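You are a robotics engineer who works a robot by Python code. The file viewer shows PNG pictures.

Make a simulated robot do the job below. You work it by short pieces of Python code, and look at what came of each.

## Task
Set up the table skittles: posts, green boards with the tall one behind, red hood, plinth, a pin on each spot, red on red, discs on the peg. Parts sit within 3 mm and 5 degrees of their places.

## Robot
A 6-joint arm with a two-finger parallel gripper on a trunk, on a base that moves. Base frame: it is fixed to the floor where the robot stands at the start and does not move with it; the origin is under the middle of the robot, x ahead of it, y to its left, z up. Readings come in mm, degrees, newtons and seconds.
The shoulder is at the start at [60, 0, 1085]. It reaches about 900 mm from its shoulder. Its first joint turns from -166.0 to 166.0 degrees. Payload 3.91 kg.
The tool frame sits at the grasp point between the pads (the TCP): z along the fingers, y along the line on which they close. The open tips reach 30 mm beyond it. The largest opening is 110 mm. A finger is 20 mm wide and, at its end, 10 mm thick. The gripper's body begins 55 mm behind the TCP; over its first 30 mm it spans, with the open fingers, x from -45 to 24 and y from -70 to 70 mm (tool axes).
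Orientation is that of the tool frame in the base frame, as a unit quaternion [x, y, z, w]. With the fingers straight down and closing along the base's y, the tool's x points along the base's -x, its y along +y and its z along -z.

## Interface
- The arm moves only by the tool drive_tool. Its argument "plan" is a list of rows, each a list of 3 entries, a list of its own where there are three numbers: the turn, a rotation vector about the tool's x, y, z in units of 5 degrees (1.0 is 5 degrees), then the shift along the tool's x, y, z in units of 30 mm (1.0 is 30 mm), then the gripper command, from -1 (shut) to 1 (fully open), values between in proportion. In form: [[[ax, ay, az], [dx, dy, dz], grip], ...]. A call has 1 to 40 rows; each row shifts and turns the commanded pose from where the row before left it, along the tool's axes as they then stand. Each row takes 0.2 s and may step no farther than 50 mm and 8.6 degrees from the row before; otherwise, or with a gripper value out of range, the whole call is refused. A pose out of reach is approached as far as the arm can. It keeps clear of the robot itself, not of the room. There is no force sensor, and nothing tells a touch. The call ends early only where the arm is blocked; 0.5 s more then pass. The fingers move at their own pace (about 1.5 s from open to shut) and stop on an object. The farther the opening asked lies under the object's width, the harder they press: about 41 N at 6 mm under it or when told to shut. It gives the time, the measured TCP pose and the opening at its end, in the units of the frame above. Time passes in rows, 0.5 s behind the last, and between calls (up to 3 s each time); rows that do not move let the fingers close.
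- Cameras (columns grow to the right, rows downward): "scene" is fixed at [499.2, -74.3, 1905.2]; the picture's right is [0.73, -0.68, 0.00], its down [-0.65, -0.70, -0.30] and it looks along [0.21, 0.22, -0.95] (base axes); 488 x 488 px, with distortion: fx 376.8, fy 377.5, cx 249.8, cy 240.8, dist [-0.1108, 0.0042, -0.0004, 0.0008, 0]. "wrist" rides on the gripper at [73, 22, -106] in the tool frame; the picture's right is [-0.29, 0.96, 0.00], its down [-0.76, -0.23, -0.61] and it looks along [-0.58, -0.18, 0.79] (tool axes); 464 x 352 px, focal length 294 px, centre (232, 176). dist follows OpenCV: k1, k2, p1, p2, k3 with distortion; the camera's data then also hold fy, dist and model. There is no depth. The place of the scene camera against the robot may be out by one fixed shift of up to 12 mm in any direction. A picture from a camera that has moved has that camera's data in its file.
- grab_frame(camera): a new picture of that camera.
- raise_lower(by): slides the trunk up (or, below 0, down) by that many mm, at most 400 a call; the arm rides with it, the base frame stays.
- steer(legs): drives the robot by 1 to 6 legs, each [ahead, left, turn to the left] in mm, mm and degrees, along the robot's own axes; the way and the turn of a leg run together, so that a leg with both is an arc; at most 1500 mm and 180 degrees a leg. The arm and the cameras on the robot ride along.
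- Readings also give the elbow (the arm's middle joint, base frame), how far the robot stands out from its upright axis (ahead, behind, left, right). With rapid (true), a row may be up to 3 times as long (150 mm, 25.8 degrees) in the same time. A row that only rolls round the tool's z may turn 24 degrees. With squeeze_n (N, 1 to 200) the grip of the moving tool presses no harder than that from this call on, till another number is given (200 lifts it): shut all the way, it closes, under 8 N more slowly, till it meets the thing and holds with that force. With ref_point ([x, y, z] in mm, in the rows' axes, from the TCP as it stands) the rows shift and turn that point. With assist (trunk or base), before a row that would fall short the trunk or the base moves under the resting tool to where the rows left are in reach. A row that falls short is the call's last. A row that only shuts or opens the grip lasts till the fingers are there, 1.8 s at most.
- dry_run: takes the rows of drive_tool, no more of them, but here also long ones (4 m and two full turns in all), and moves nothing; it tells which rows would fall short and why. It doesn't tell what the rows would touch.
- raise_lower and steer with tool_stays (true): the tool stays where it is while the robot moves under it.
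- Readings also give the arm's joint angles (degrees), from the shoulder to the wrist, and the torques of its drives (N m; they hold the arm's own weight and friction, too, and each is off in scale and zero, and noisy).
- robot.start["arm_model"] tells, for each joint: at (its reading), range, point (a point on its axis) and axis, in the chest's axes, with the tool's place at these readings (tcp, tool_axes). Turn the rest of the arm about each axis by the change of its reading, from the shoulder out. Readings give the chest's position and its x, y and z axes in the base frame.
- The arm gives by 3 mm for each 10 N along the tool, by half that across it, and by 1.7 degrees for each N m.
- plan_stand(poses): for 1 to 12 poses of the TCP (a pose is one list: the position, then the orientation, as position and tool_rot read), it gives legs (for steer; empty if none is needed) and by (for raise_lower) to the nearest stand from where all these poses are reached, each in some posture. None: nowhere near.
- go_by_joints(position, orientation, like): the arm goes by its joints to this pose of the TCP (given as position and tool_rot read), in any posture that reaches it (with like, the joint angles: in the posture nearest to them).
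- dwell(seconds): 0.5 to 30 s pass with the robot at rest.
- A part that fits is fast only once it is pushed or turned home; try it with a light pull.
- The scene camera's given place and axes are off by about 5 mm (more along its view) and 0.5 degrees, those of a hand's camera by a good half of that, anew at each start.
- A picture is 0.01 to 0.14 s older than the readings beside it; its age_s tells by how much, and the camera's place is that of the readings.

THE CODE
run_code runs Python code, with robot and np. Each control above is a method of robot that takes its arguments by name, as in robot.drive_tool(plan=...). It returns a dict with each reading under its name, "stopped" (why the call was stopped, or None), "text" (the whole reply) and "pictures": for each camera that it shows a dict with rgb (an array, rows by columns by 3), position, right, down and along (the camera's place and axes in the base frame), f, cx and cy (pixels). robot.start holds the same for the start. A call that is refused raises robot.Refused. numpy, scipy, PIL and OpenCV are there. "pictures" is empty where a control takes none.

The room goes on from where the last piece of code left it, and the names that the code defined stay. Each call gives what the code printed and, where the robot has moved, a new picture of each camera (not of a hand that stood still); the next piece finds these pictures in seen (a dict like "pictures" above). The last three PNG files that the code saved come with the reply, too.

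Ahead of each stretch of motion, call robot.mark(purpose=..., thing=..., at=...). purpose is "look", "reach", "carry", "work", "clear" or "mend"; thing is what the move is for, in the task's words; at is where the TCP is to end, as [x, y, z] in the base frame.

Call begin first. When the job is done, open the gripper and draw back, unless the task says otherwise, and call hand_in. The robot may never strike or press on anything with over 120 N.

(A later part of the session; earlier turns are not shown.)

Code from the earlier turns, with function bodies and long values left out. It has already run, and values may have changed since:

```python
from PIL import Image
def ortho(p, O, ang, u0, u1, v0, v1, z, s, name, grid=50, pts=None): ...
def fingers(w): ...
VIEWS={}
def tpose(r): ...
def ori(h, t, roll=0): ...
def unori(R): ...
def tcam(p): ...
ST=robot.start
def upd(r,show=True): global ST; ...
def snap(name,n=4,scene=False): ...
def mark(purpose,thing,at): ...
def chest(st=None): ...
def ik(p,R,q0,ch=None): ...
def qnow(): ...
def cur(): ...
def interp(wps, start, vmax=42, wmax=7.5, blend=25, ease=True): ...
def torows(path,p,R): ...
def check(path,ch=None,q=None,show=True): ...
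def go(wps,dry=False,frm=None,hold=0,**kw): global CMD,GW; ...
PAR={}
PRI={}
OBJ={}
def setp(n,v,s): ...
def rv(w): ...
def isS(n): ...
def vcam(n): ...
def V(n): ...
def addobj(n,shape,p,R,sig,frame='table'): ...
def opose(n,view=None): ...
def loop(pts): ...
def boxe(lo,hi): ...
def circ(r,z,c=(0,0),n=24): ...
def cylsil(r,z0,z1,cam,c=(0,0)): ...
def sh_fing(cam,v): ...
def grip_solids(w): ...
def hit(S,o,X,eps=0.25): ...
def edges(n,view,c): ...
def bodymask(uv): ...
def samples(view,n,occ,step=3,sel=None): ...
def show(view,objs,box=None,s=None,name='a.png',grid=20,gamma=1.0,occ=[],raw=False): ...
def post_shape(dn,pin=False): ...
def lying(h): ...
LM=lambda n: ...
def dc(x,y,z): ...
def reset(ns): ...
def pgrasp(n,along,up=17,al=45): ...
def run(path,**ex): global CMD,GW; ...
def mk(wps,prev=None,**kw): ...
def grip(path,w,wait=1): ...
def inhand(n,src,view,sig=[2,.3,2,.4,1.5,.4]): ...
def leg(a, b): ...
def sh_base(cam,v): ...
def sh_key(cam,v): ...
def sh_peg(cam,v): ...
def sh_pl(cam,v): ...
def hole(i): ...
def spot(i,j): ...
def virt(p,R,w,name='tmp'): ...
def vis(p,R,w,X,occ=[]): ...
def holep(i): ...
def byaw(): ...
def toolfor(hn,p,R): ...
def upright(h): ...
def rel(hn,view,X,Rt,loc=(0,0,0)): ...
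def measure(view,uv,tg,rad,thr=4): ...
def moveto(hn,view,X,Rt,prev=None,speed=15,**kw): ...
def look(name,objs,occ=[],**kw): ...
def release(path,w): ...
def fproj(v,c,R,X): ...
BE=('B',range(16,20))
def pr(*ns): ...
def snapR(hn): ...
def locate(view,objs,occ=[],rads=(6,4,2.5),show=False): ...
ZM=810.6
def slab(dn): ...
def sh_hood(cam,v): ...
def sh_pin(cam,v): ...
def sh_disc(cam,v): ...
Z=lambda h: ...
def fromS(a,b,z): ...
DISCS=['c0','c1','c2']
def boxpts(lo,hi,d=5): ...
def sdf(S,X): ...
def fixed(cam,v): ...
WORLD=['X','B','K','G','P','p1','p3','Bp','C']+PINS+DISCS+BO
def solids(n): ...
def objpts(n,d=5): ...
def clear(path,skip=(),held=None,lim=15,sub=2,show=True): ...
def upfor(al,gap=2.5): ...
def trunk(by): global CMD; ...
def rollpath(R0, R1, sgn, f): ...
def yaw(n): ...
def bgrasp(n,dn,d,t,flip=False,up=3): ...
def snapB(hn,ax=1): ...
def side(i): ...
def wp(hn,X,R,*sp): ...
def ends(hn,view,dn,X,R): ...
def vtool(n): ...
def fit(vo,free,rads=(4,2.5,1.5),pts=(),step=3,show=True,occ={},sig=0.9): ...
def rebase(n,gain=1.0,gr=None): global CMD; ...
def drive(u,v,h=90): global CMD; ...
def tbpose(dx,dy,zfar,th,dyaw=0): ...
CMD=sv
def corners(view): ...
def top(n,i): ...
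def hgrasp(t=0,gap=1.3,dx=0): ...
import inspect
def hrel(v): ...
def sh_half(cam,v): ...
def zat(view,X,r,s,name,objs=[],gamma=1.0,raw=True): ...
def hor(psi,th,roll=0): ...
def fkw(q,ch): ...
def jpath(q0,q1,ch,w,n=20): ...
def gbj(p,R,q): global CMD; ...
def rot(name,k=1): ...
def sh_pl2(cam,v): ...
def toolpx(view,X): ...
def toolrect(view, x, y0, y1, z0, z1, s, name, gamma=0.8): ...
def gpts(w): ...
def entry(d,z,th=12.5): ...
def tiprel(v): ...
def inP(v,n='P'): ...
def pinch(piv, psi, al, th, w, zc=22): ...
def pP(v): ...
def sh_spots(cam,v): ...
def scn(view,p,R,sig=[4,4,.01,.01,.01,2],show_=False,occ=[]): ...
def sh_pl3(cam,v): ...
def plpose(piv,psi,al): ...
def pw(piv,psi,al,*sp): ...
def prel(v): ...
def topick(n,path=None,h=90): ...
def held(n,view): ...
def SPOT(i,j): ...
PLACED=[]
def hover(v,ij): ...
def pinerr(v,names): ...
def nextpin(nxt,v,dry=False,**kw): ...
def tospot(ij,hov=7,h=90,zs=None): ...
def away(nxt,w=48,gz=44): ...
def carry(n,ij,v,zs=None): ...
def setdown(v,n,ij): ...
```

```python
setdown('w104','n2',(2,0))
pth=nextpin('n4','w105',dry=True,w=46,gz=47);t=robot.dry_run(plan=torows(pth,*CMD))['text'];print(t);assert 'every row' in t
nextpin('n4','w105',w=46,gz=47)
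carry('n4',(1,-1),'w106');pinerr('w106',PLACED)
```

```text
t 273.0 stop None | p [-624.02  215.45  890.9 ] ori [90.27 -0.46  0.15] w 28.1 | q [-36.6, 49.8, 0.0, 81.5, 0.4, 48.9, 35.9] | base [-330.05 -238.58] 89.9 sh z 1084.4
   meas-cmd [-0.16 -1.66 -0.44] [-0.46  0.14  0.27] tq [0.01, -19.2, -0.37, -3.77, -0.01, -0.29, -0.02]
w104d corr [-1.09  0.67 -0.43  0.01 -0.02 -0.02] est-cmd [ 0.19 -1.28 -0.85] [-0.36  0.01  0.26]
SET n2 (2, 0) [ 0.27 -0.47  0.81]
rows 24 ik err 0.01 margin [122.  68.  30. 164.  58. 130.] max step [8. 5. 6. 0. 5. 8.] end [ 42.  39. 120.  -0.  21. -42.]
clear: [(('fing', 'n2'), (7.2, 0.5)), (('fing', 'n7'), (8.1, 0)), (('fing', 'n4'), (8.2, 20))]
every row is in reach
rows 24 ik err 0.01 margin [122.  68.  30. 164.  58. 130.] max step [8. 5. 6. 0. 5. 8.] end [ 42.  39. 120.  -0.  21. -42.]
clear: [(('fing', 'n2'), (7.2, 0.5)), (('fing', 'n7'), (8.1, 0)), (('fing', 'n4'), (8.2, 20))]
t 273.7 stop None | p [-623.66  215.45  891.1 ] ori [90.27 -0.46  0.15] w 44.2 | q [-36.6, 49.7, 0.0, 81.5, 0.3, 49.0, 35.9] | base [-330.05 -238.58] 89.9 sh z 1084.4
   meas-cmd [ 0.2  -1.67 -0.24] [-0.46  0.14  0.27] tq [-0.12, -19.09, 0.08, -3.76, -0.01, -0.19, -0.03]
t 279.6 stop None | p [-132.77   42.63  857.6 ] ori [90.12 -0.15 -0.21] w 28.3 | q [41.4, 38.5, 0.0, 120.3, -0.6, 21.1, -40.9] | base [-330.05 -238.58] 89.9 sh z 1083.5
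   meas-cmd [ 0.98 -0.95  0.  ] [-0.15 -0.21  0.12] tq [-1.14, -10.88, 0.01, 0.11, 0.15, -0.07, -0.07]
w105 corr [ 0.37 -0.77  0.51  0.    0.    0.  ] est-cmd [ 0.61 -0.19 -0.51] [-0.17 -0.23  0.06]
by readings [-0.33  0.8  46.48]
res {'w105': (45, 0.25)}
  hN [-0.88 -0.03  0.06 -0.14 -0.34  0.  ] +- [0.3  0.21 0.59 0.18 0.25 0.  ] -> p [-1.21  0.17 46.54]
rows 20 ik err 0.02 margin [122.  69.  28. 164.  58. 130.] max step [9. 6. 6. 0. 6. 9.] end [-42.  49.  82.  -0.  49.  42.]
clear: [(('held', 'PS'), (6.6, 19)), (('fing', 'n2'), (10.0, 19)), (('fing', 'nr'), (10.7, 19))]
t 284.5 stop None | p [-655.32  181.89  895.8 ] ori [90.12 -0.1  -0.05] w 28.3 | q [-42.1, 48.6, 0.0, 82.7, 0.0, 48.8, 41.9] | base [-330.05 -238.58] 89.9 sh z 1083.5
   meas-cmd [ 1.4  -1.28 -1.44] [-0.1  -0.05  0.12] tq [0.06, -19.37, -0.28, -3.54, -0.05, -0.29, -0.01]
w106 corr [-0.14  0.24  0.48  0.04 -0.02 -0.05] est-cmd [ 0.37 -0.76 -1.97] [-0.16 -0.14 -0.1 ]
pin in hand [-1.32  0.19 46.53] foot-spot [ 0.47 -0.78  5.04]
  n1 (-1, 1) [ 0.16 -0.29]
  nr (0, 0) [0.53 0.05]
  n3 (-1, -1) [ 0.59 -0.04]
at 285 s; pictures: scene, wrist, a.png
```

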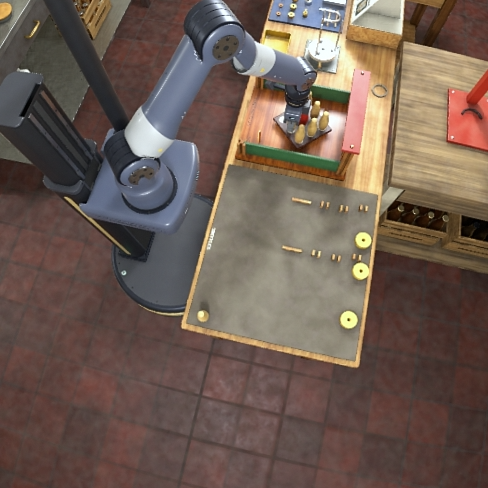

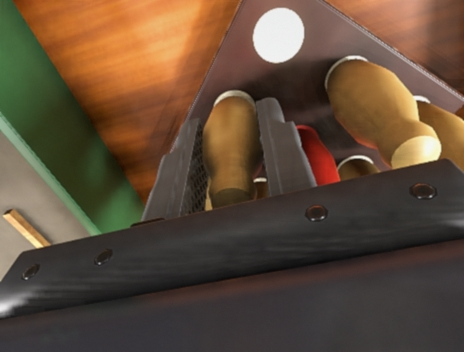

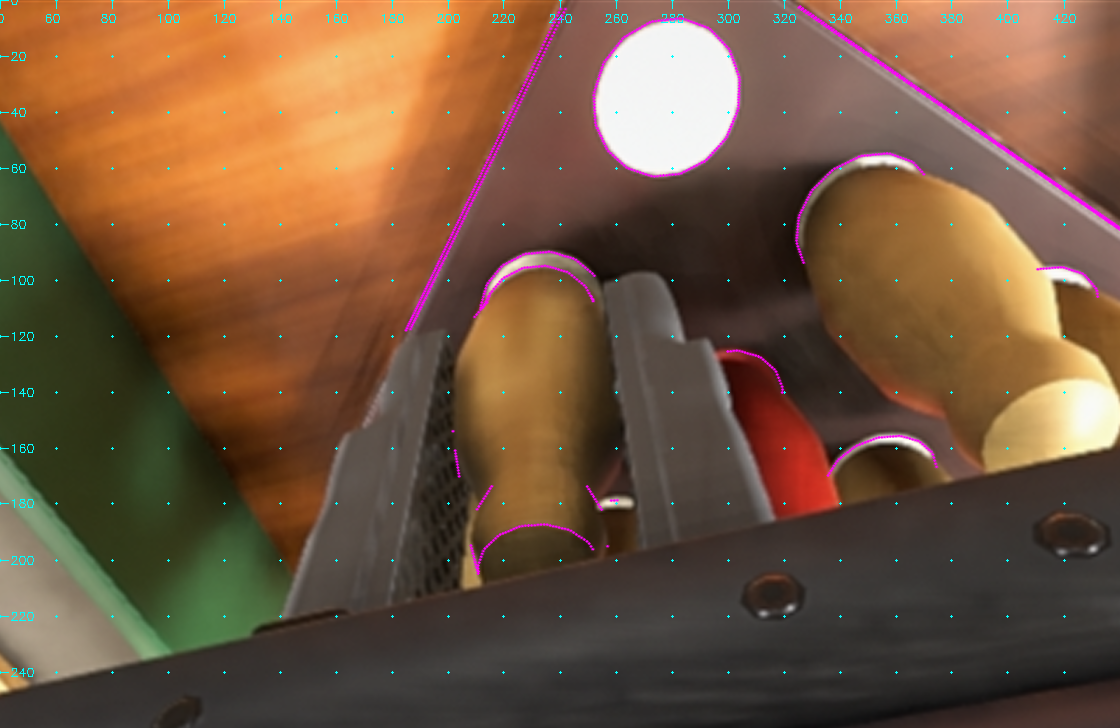

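```python
setdown('w106','n4',(1,-1))
pth=nextpin('n5','w107',dry=True,w=46,gz=47);t=robot.dry_run(plan=torows(pth,*CMD))['text'];print(t);assert 'every row' in t
nextpin('n5','w107',w=46,gz=47)
carry('n5',(0,-2),'w108');pinerr('w108',PLACED)
```

```text
t 285.0 stop None | p [-653.92  180.92  891.9 ] ori [90.12 -0.1  -0.05] w 28.3 | q [-42.1, 49.0, 0.0, 82.9, 0.0, 48.3, 41.9] | base [-330.05 -238.58] 89.9 sh z 1083.5
   meas-cmd [ 3.13 -2.79 -0.7 ] [-0.1  -0.05  0.12] tq [-0.08, -19.38, 0.03, -3.68, -0.05, -0.24, -0.02]
w106d corr [ 2.1   0.42 -0.32  0.05 -0.04 -0.09] est-cmd [ 1.1  -1.39 -1.06] [-0.18 -0.17 -0.04]
SET n4 (1, -1) [ 0.89 -0.87  1.31]
rows 27 ik err 0.01 margin [111.  69.  33. 164.  58. 119.] max step [7. 4. 6. 0. 4. 7.] end [ 53.  45. 103.  -0.  32. -53.]
clear: [(('fing', 'n4'), (6.2, 0)), (('fing', 'n2'), (8.0, 0)), (('fing', 'n5'), (8.2, 23)), (('fing', 'nr'), (8.6, 0))]
every row is in reach
rows 27 ik err 0.01 margin [111.  69.  33. 164.  58. 119.] max step [7. 4. 6. 0. 4. 7.] end [ 53.  45. 103.  -0.  32. -53.]
clear: [(('fing', 'n4'), (6.2, 0)), (('fing', 'n2'), (8.0, 0)), (('fing', 'n5'), (8.2, 23)), (('fing', 'nr'), (8.6, 0))]
t 285.6 stop None | p [-654.95  182.6   892.  ] ori [90.12 -0.15 -0.21] w 43.9 | q [-42.0, 49.0, 0.0, 82.7, 0.0, 48.4, 41.9] | base [-330.05 -238.58] 89.9 sh z 1083.5
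   meas-cmd [ 2.1  -1.11 -0.6 ] [-0.15 -0.21  0.12] tq [-0.29, -18.7, -0.02, -3.73, -0.05, -0.19, -0.02]
t 292.2 stop None | p [-18.5   54.19 856.9 ] ori [90.12 -0.1  -0.05] w 28.4 | q [53.1, 44.8, 0.0, 103.1, -0.3, 32.1, -53.0] | base [-330.05 -238.58] 89.9 sh z 1084.0
   meas-cmd [-0.16 -0.71 -0.7 ] [-0.1  -0.05  0.12] tq [-0.49, -15.85, -0.22, -1.59, 0.01, -0.12, 0.01]
w107 corr [-0.33  0.38 -0.03  0.    0.    0.  ] est-cmd [ 0.16 -1.1  -0.67] [-0.19 -0.25  0.05]
by readings [-1.25  0.37 46.32]
res {'w107': (41, 0.27)}
  hN [-1.27 -0.12 -0.03 -0.03 -0.16  0.  ] +- [0.32 0.21 0.59 0.18 0.27 0.  ] -> p [-2.52  0.08 46.3 ]
rows 23 ik err 0.02 margin [111.  69.  30. 164.  58. 119.] max step [8. 5. 6. 0. 5. 8.] end [-48.  49.  82.  -0.  49.  48.]
clear: [(('held', 'PS'), (6.7, 22)), (('fing', 'n4'), (11.1, 22)), (('fing', 'n3'), (11.6, 22))]
t 297.9 stop None | p [-689.26  149.42  895.5 ] ori [90.12 -0.2  -0.11] w 28.4 | q [-47.6, 48.4, 0.0, 83.0, 0.1, 48.7, 47.4] | base [-330.05 -238.58] 89.9 sh z 1084.1
   meas-cmd [ 0.28  0.17 -1.5 ] [-0.2  -0.11  0.12] tq [-0.53, -18.36, -0.26, -4.05, -0.06, -0.28, 0.01]
w108 corr [ 0.59  0.86 -0.82  0.03 -0.   -0.12] est-cmd [ 1.21 -0.22 -1.11] [-0.24 -0.12 -0.02]
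pin in hand [-2.69  0.15 46.22] foot-spot [ 1.24 -0.24  5.95]
  n3 (-1, -1) [0.77 0.59]
at 298 s; pictures: scene, wrist, a.png
```

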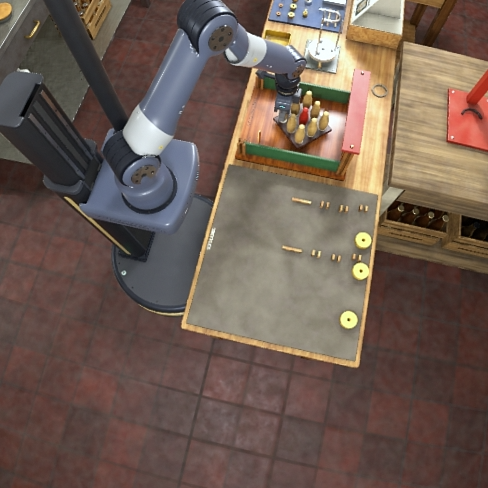

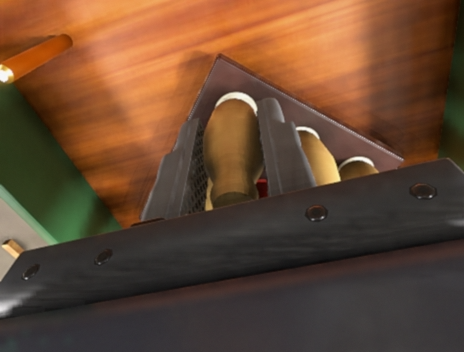

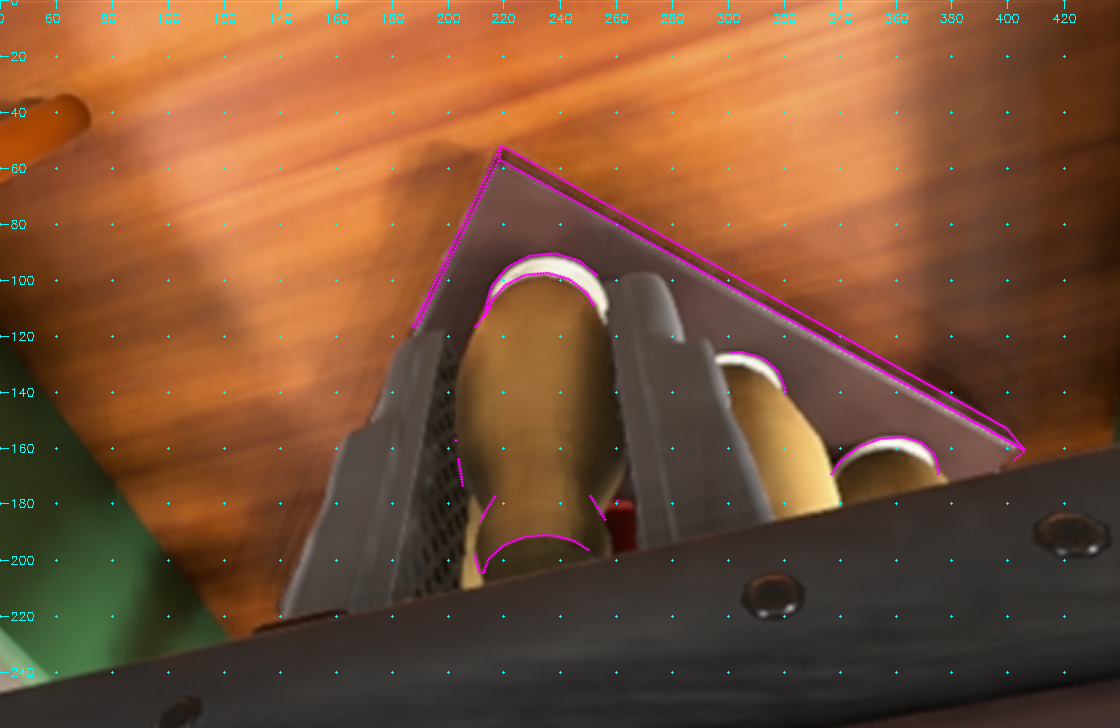

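```python
setdown('w108','n5',(0,-2))
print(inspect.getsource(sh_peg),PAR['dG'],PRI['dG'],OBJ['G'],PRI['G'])
gp=np.array([-604.8,89.8,822.]);L=[]
for n,v in VIEWS.items():
    if isS(n) or n=='tmp' or 'R0' not in v: continue
    c,Rr=vcam(n);X=np.array([gp,gp+[0,0,62]]);uv=fproj(v,c,Rr,X)
    ok=(uv[:,0]>0)&(uv[:,0]<464)&(uv[:,1]>0)&(uv[:,1]<352)&~bodymask(uv)&(((X-c)@Rr)[:,2]>20)
    if ok.any(): L.append((n,ok.astype(int).tolist(),int(np.linalg.norm(c-gp))))
print(L)
show('w108',['G'],box=[0,20,100,100],s=8,name='a.png',raw=True)
show('w108d',['G'],box=[0,20,100,100],s=8,name='b.png',raw=True)
```

```text
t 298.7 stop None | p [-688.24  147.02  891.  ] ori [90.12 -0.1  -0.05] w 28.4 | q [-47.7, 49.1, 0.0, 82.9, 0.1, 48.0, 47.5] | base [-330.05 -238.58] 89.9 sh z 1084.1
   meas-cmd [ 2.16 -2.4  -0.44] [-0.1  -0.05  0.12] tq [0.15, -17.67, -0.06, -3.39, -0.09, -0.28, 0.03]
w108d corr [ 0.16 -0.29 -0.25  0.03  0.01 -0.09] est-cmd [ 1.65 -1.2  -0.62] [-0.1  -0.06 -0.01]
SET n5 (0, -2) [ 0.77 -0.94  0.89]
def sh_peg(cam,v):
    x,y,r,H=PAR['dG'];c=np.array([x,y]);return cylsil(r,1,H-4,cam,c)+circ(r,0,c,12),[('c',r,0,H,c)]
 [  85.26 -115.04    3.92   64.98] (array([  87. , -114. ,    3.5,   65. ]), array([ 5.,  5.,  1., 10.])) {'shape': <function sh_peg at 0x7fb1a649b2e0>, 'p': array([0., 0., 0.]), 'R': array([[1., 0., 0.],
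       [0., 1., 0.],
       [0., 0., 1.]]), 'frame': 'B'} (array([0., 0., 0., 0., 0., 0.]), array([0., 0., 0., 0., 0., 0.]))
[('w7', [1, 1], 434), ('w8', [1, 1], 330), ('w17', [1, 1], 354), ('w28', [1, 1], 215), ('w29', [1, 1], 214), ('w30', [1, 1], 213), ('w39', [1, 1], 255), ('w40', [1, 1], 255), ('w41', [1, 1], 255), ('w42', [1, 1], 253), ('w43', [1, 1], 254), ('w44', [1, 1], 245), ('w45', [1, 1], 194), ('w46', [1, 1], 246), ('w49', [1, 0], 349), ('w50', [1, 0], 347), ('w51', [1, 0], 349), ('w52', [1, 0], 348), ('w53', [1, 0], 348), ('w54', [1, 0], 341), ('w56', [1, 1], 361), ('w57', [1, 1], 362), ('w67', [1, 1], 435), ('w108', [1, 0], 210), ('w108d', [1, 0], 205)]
at 299 s; pictures: scene, wrist, a.png, b.png
```

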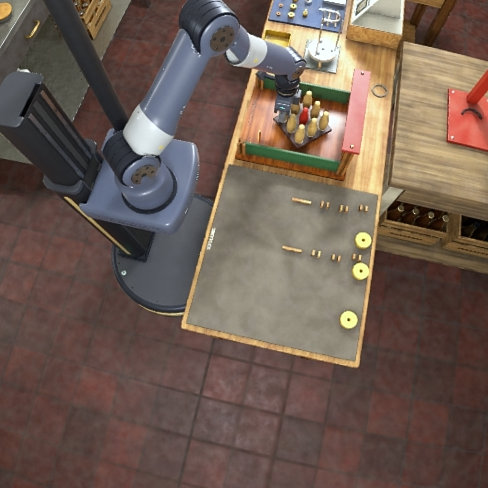

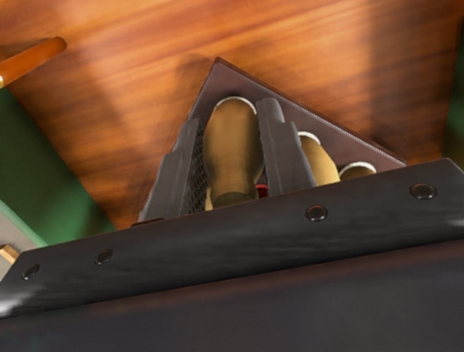

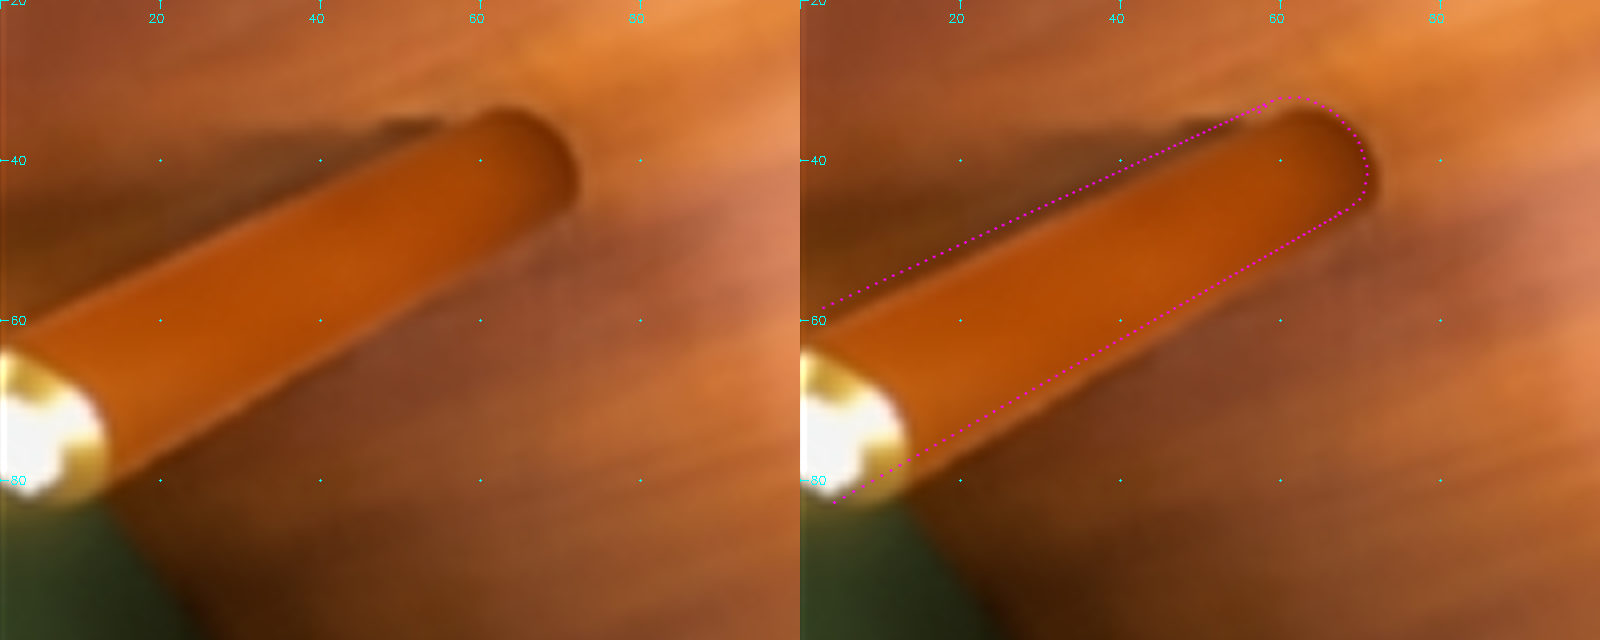

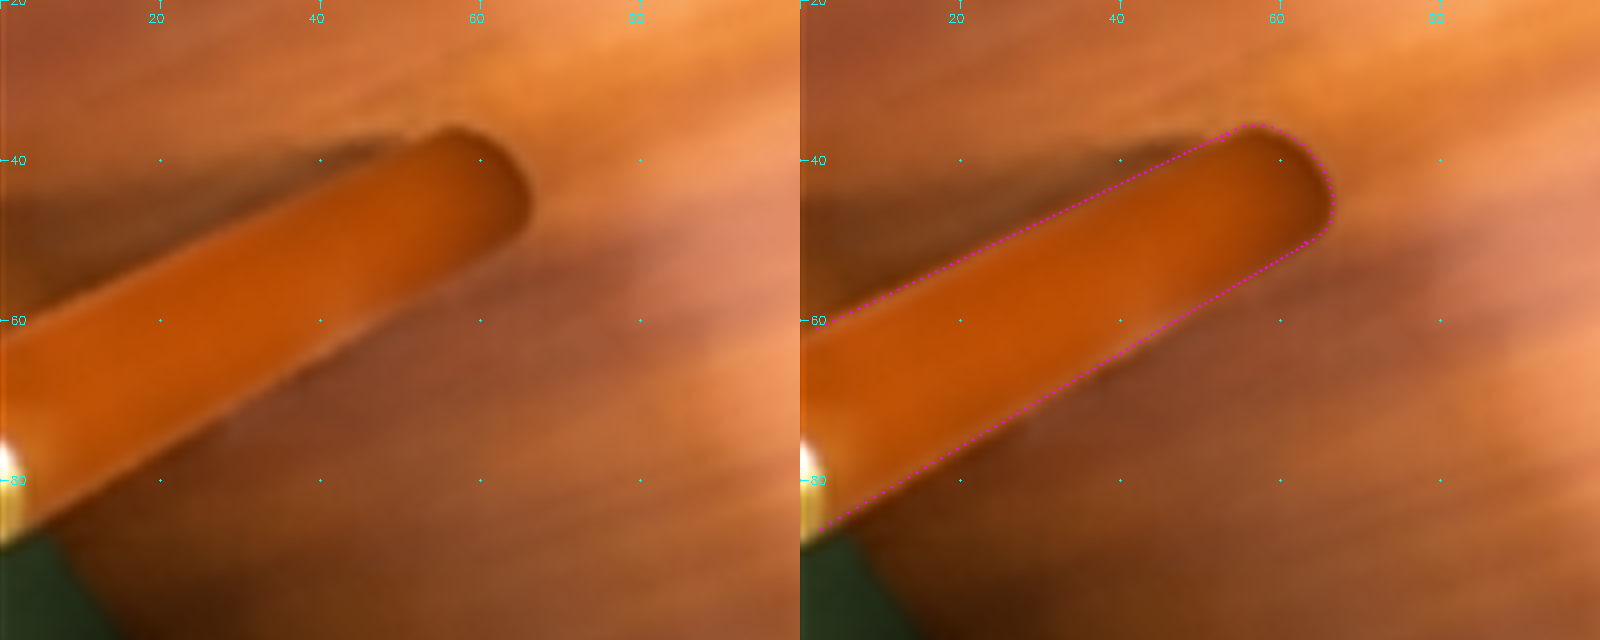

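```python
def sh_peg(cam,v):
    x,y,r,H=PAR['dG'];c=np.array([x,y]);return cylsil(r,1,H-2,cam,c)+circ(r,0,c,16)+circ(r-.35,H-.7,c,16),[('c',r-.4,0,H-.8,c)]
OBJ['G']['shape']=sh_peg
PAR['dG'][3]=59.
ims=[]
for v in('w28','w39','w45','w56'):
    zat(v,gp+[0,0,59],16,12,'a.png',['G'],raw=True);ims.append(np.array(Image.open('a.png')))
Image.fromarray(np.vstack([np.hstack(ims[:2]),np.hstack(ims[2:])])).save('a.png')
for v in('w108','w108d'):
    fit({v:['PS','G','sR']},['v_'+v],rads=(3,2,1.5),occ={v:['hN']+PLACED[:-1]});print(v,opose('hN',v)[0]-SPOT(0,-2))
show('w108d',['PS','hN'],box=[190,40,290,140],s=8,name='b.png',raw=True)
```

```text
res {'w108': (368, 0.31)}
  v_w108 [ 0.76  0.5  -0.75  0.01  0.04 -0.26] +- [0.11 0.1  0.17 0.07 0.06 0.04] 
w108 [ 1.39 -0.62  6.02]
res {'w108d': (348, 0.19)}
  v_w108d [ 0.36 -0.21 -0.98  0.01  0.08 -0.13] +- [0.1  0.08 0.18 0.07 0.06 0.04] 
w108d [ 0.9  -0.87  0.16]
at 299 s; pictures: a.png, b.png
```

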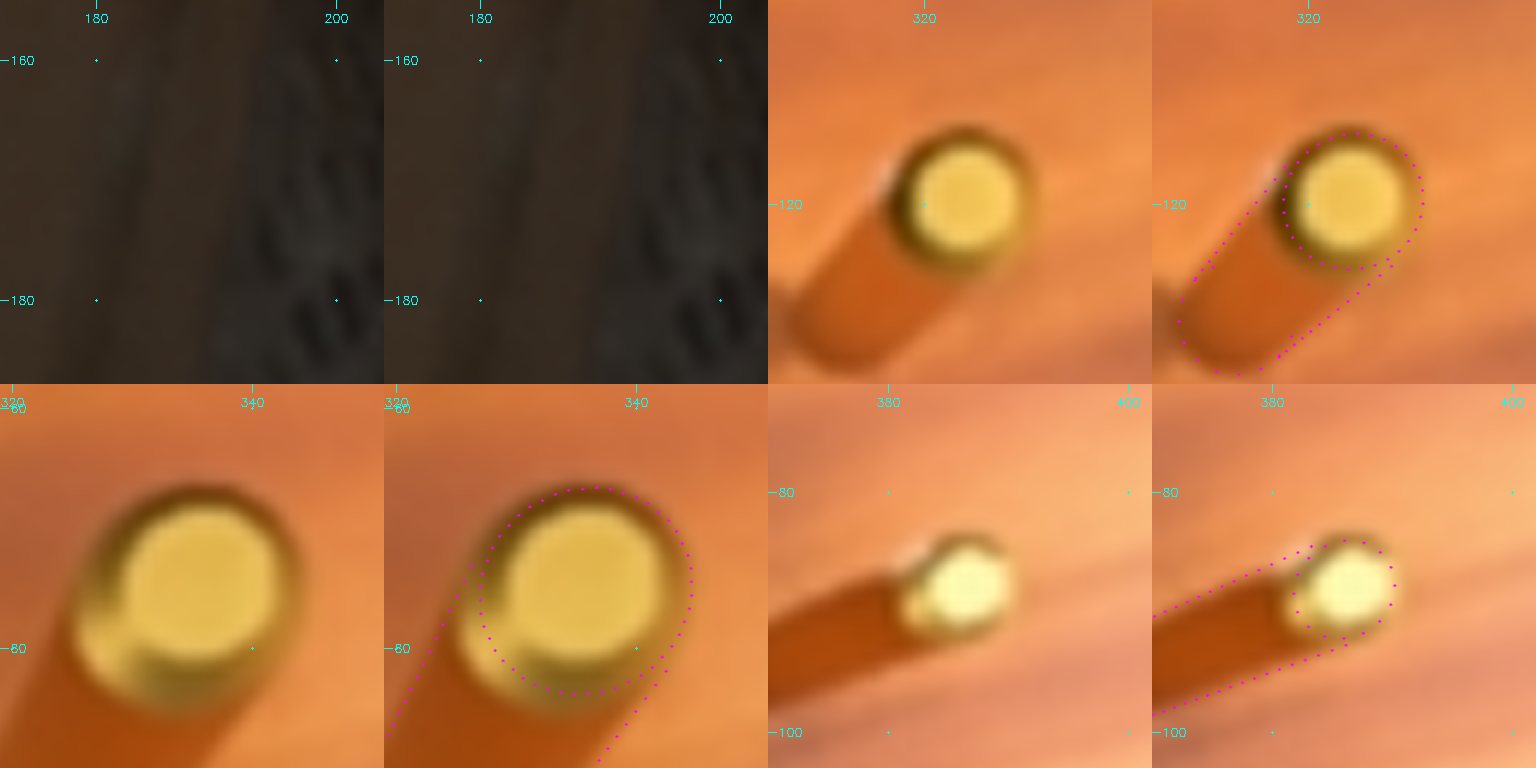

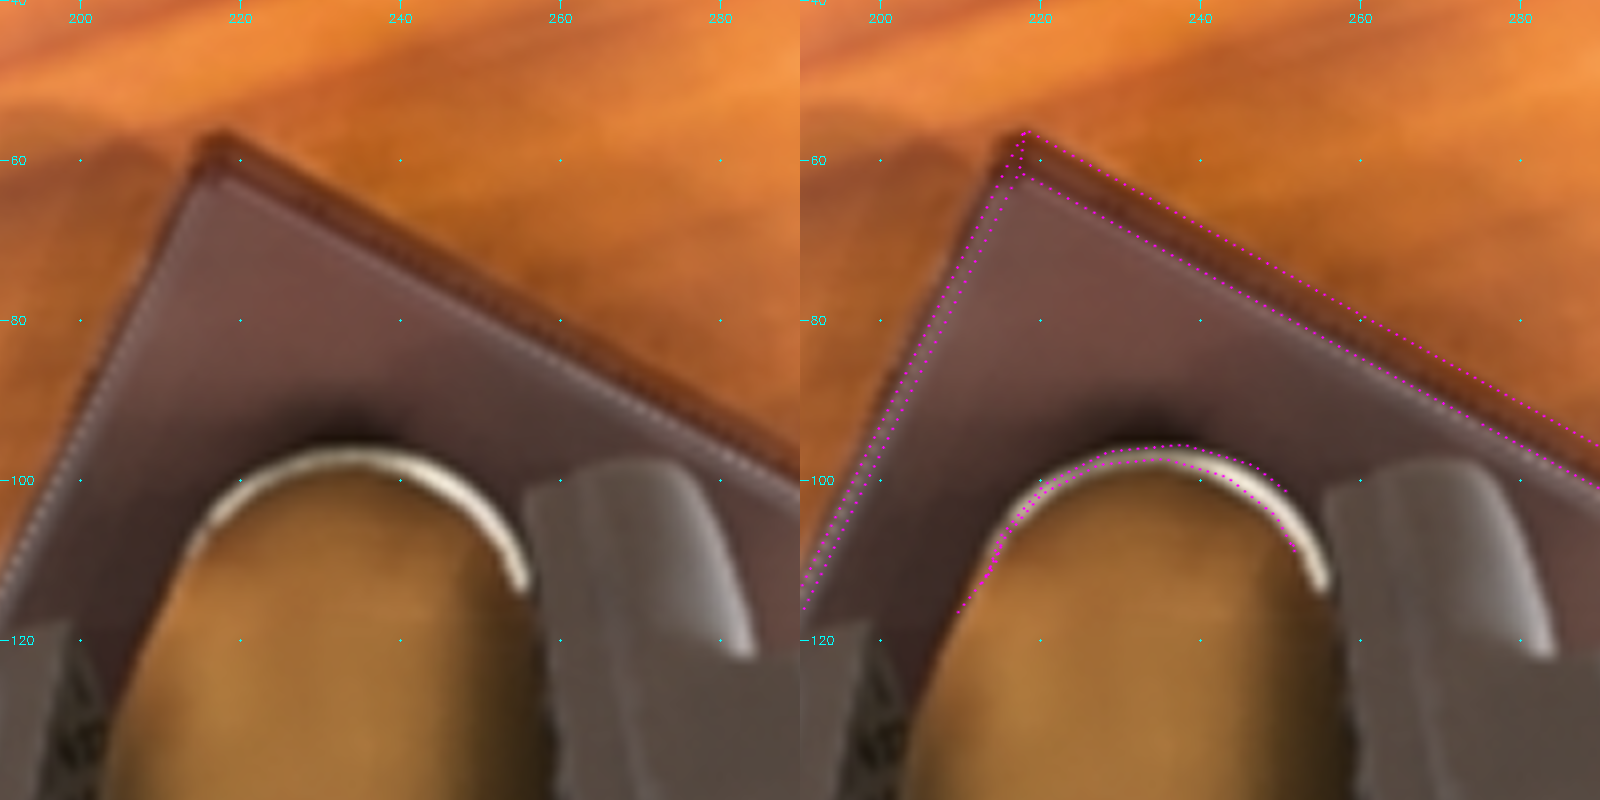

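```python
for n in DISCS: print(n,opose(n)[0])
ortho(V('w97'),[0,0],0,-380,-220,420,520,ZM+16,7,'a.png',grid=10)
def todisc(n,h,start,w=64,pre=[]):
    t=opose(n)[0];R=ori(h,0);p0=start[-1][0];d=(t-(pre[-1][0] if pre else p0))[:2];d/=np.linalg.norm(d)
    path=mk(pre+[(np.r_[t[:2]-d*30,ZM+105],R,w,42),(t+[0,0,72],R,w,32),(t+[0,0,44],R,w,22),(t+[0,0,33],R,w,12)],start)
    return grip(path,0),t+[0,0,33]
p0,R0=CMD
path,t=todisc('c0',120,[(p0,R0,44)],pre=[(np.r_[p0[:2],955],R0,44,34),(np.r_[p0[0]+22,p0[1]+8,974],R0,46,40),(np.array([-555,255,975.]),ori(100,0),54,42)])
check(path);clear(path[:-1],lim=20);print(robot.dry_run(plan=torows(path,*CMD))['text'])
```

```text
c0 [-341.04  466.8   810.6 ]
c1 [-245.28  471.92  810.6 ]
c2 [-98.32 457.62 810.6 ]
rows 21 ik err 0.03 margin [116.  42.  34. 164.  44. 124.] max step [5. 5. 7. 0. 4. 8.] end [ -1.  76.  36.  -0.  68. -29.]
clear: [(('fing', 'X'), (3.0, 18)), (('fing', 'n5'), (5.6, 0.5)), (('fing', 'c0'), (8.2, 17)), (('fing', 'n4'), (9.3, 0)), (('fing', 'n3'), (10.8, 0)), (('fing', 'PS'), (17.7, 0))]
every row is in reach
at 299 s; pictures: scene, wrist, a.png
```

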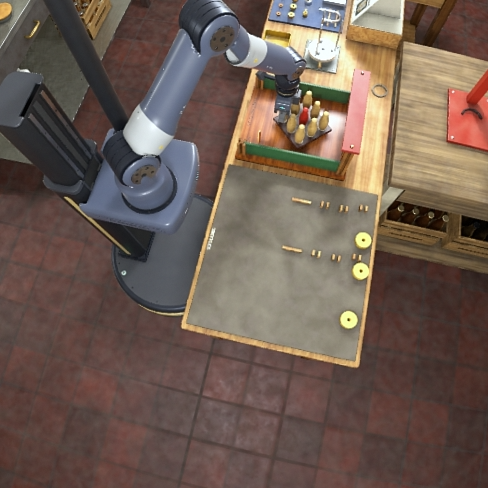

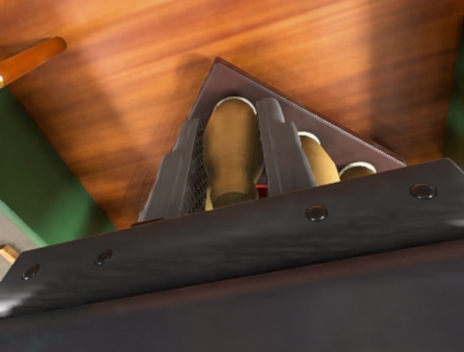

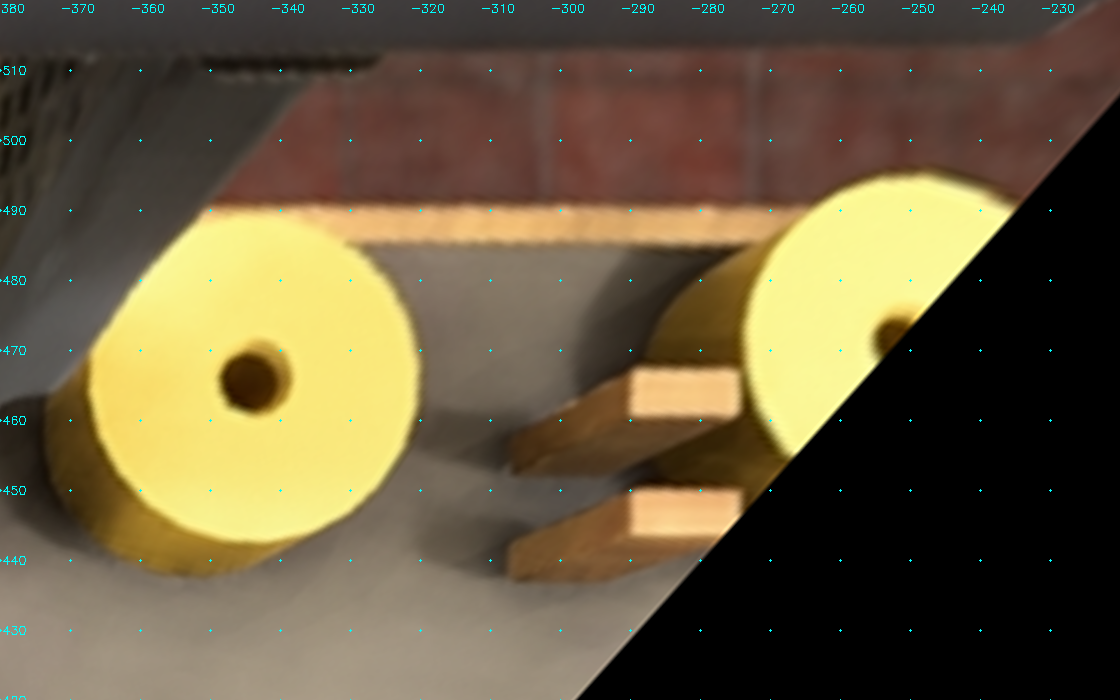

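```python
mark('clear','pin',CMD[0]);run(path[:1]);mark('reach','disc',t);run(path[1:])
def heldD(n,view):
    a,B=vtool(view);p=opose(n)[0];pl=B.T@(p-a);print('by readings',pl);pl[1]=.2
    addobj('hC',sh_disc,pl,np.diag([-1,1,-1.]),[2,.4,.8,.3,.5,0],'tool')
    fit({view:['hC']},['hC'],rads=(6,4,2,1.5))
    if n in WORLD: WORLD.remove(n)
    show(view,['hC'],box=[160,50,310,190],s=6,name='a.png')
look('w109',[],scene=True);heldD('c0','w109')
show('Sw109',PLACED,box=[265,80,345,160],s=11,name='b.png')
```

```text
t 299.5 stop None | p [-689.05  148.31  889.6 ] ori [90.12 -0.15 -0.21] w 44.3 | q [-47.7, 49.2, 0.0, 83.0, 0.0, 48.0, 47.5] | base [-330.05 -238.58] 89.9 sh z 1084.1
   meas-cmd [ 1.35 -1.11 -1.84] [-0.15 -0.21  0.12] tq [-0.23, -18.96, -0.1, -3.95, -0.04, -0.16, -0.03]
t 304.7 stop None | p [-339.81  465.25  842.2 ] ori [120.33   0.09   0.14] w 45.7 | q [-0.9, 75.2, 0.0, 37.4, 0.2, 67.3, -29.6] | base [-330.05 -238.58] 89.9 sh z 1083.1
   meas-cmd [ 1.23 -1.55 -1.4 ] [0.01 0.16 0.33] tq [-0.62, -25.83, -0.23, -5.05, -0.07, -0.27, 0.02]
w109 corr [ 0.72 -0.51  0.34  0.    0.    0.  ] est-cmd [ 0.51 -1.05 -1.74] [0.05 0.21 0.32]
by readings [-1.08 -0.18 31.26]
res {'w109': (101, 0.18)}
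  hC [-0.45  0.12 -0.04  0.01  0.02  0.  ] +- [0.2  0.12 0.36 0.27 0.33 0.  ] -> p [-1.53  0.32 31.22]
at 305 s; pictures: scene, wrist, a.png, b.png
```

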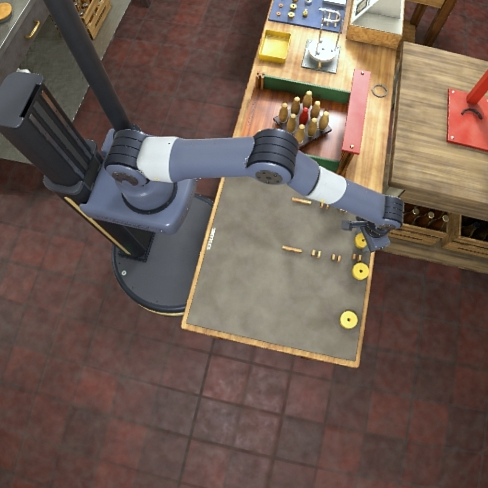

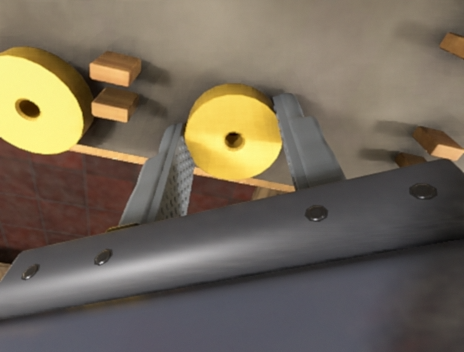

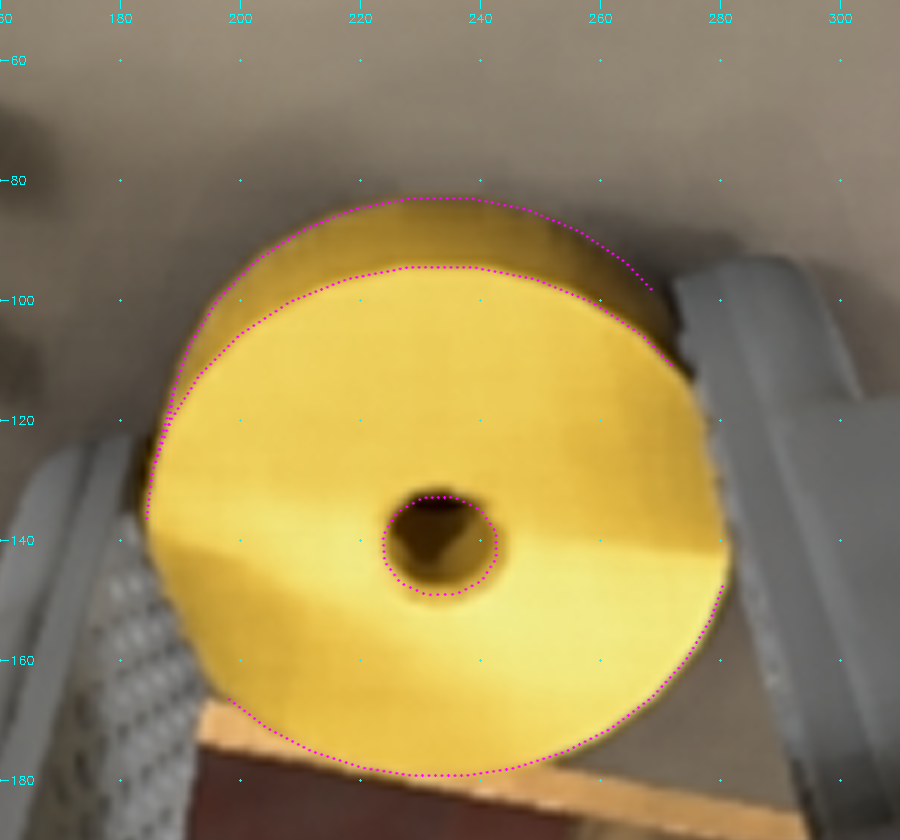

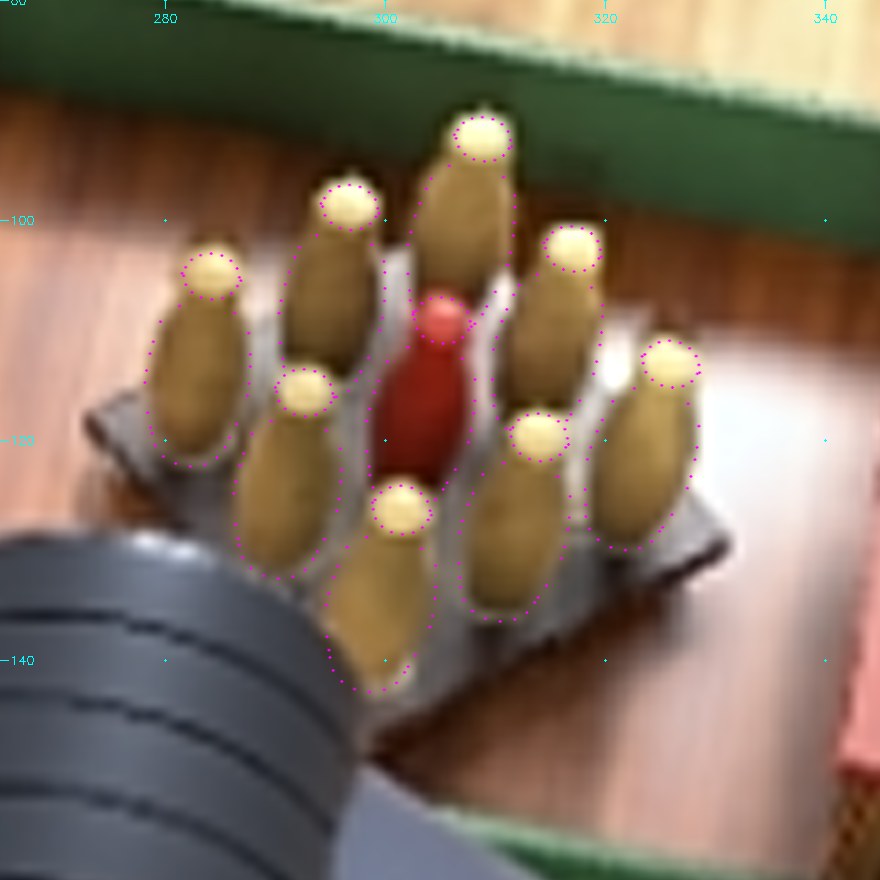

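```python
def PEG(): return opose('B')[0]*[1,1,0]+Z(byaw())@[*PAR['dG'][:2],0]+[0,0,822]
RD=ori(150,0)
def topeg(v,hov=65):
    assert 43<ST['gripper_width']<49
    a=opose('hC')[0];tgt=PEG()-RD@a;p0,R0=CMD;d=(tgt-p0)[:2];d/=np.linalg.norm(d);h0=unori(R0)[0]
    path=mk([(p0+[0,0,35],R0,0,28),(np.r_[p0[:2]+d*35,p0[2]+68],R0,0,40),(np.r_[tgt[:2]-d*130,tgt[2]+86],ori(140,0),0,42),(np.r_[tgt[:2]-d*22,tgt[2]+82],RD,0,36),(tgt+[0,0,hov+8],RD,0,20),(tgt+[0,0,hov],RD,0,12)])
    ok,_=check(path);c=clear(path,held='hC',lim=20);assert ok and all(x[0]>3.5 or x[1]==0 for x in c.values()),c
    mark('carry','disc',tgt+[0,0,14.3*len(ON)]);run(path);dlook(v)
def dlook(v,fitC=True):
    look(v,['G','PS','sR']+ON,occ=['hC']+PLACED,scene=True)
    if fitC: fit({v:['hC']},['hC'],rads=(2,1.5),show=False)
    print('disc in hand',opose('hC')[0],'disc-peg',opose('hC',v)[0]-PEG())
    show(v,['G','PS','sR','hC']+ON+PLACED,box=[0,0,464,260],s=2.6,name='a.png');show(v,['G','hC']+ON,box=[190,50,280,160],s=7,name='b.png',raw=True)
ON=[];print(PEG())
topeg('w110')
```

```text
[-604.79   89.8   822.  ]
rows 16 ik err 0.04 margin [118.  44.  34. 164.  45. 143.] max step [5. 6. 9. 0. 4. 2.] end [-46.  35. 104.  -0.  41. -15.]
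clear: [(('fing', 'X'), (13.4, 0)), (('held', 'X'), (15.2, 0))]
t 308.4 stop None | p [-601.66   86.56  917.5 ] ori [150.22  -0.34   0.13] w 45.7 | q [-45.5, 35.1, 0.0, 104.3, 0.2, 40.9, -14.8] | base [-330.05 -238.58] 89.9 sh z 1082.1
   meas-cmd [ 1.65 -2.75 -0.72] [-0.28 -0.23  0.21] tq [0.03, -14.79, -0.04, -2.85, -0.05, -0.29, -0.04]
w110 corr [0.04 0.29 0.46 0.02 0.03 0.06] est-cmd [ 1.09 -1.41 -0.64] [-0.26 -0.2   0.11]
disc in hand [-1.43  0.31 31.  ] disc-peg [ 1.28 -1.59 64.58]
at 308 s; pictures: scene, wrist, a.png, b.png
```

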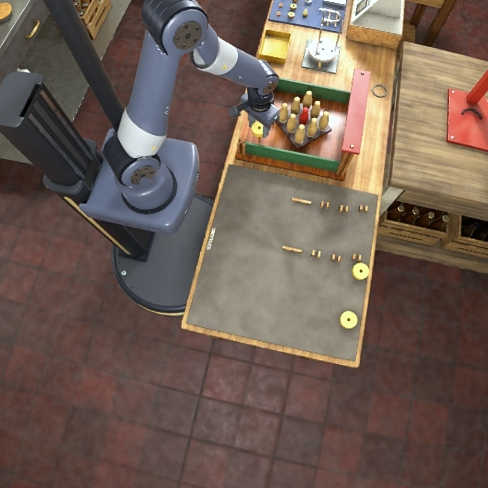

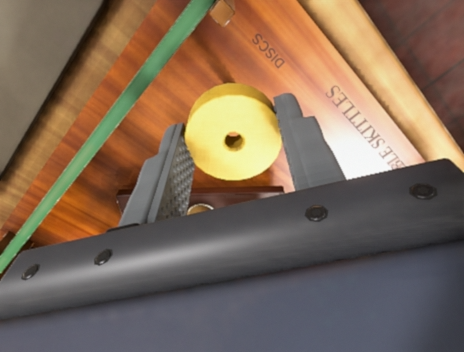

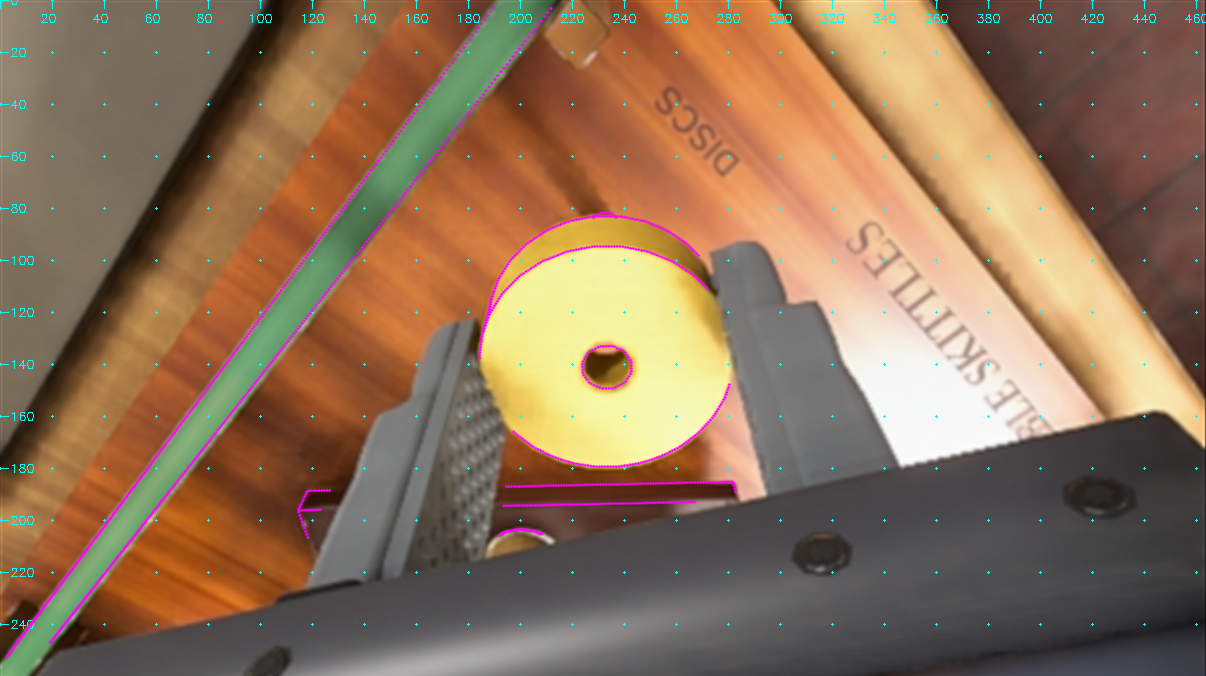

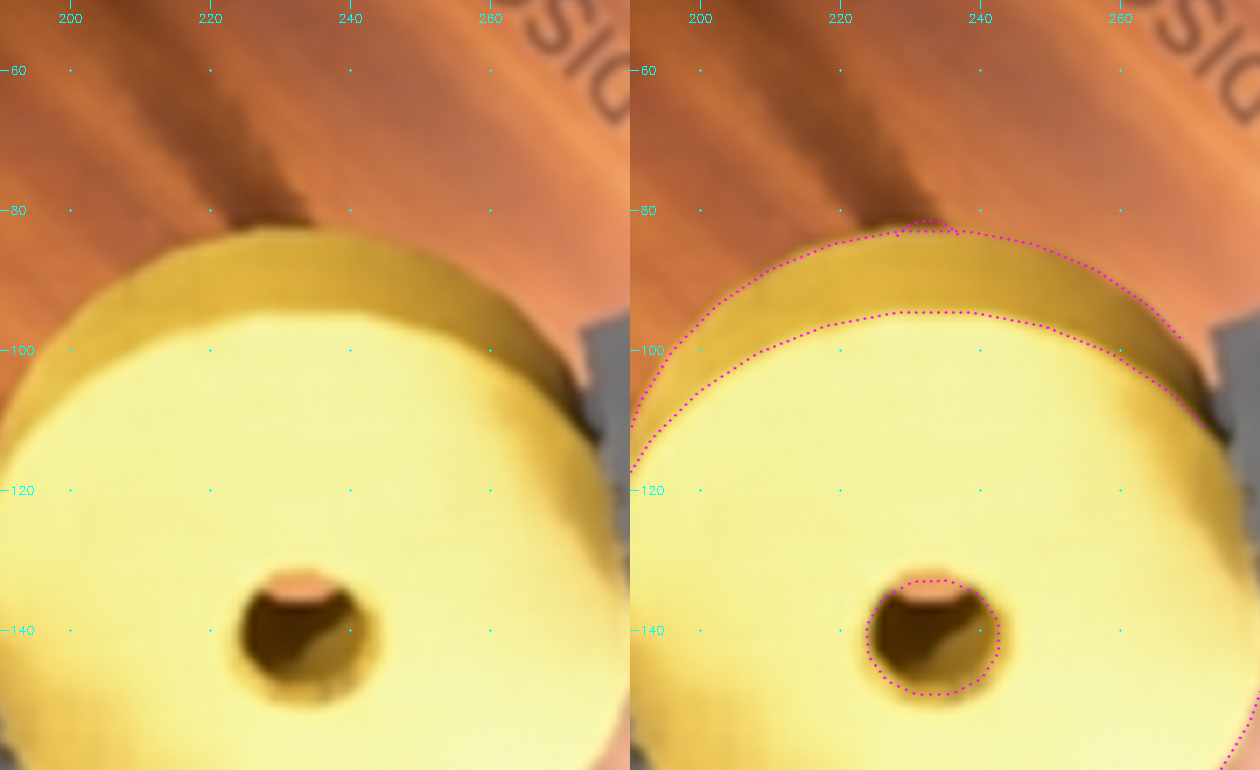

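```python
def dlook(v,fitC=True,new=True):
    objs=[BE,'PS','sR','p0']
    if new: look(v,objs,occ=['hC']+PLACED+ON,scene=True)
    else: locate(v,objs,occ=['hC']+PLACED+ON,show=True)
    if fitC: fit({v:['hC']},['hC'],rads=(2,1.5),show=False)
    print('disc in hand',opose('hC')[0],'disc-peg',opose('hC',v)[0]-PEG(),'est-cmd',vtool(v)[0]-CMD[0])
    show(v,['B','G','PS','sR','p0','hC']+ON+PLACED,box=[0,0,464,260],s=2.6,name='a.png');show(v,['G','hC']+ON,box=[190,50,280,160],s=7,name='b.png',raw=True)
dlook('w110',new=False)
```

```text
res {'w110': (452, 0.25)}
  v_w110 [ 0.09  0.1   0.93 -0.02 -0.04  0.03] +- [0.08 0.12 0.18 0.07 0.05 0.03] 
disc in hand [-1.44  0.31 31.  ] disc-peg [ 1.36 -1.8  65.04] est-cmd [ 1.13 -1.59 -0.17]
at 308 s; pictures: a.png, b.png
```

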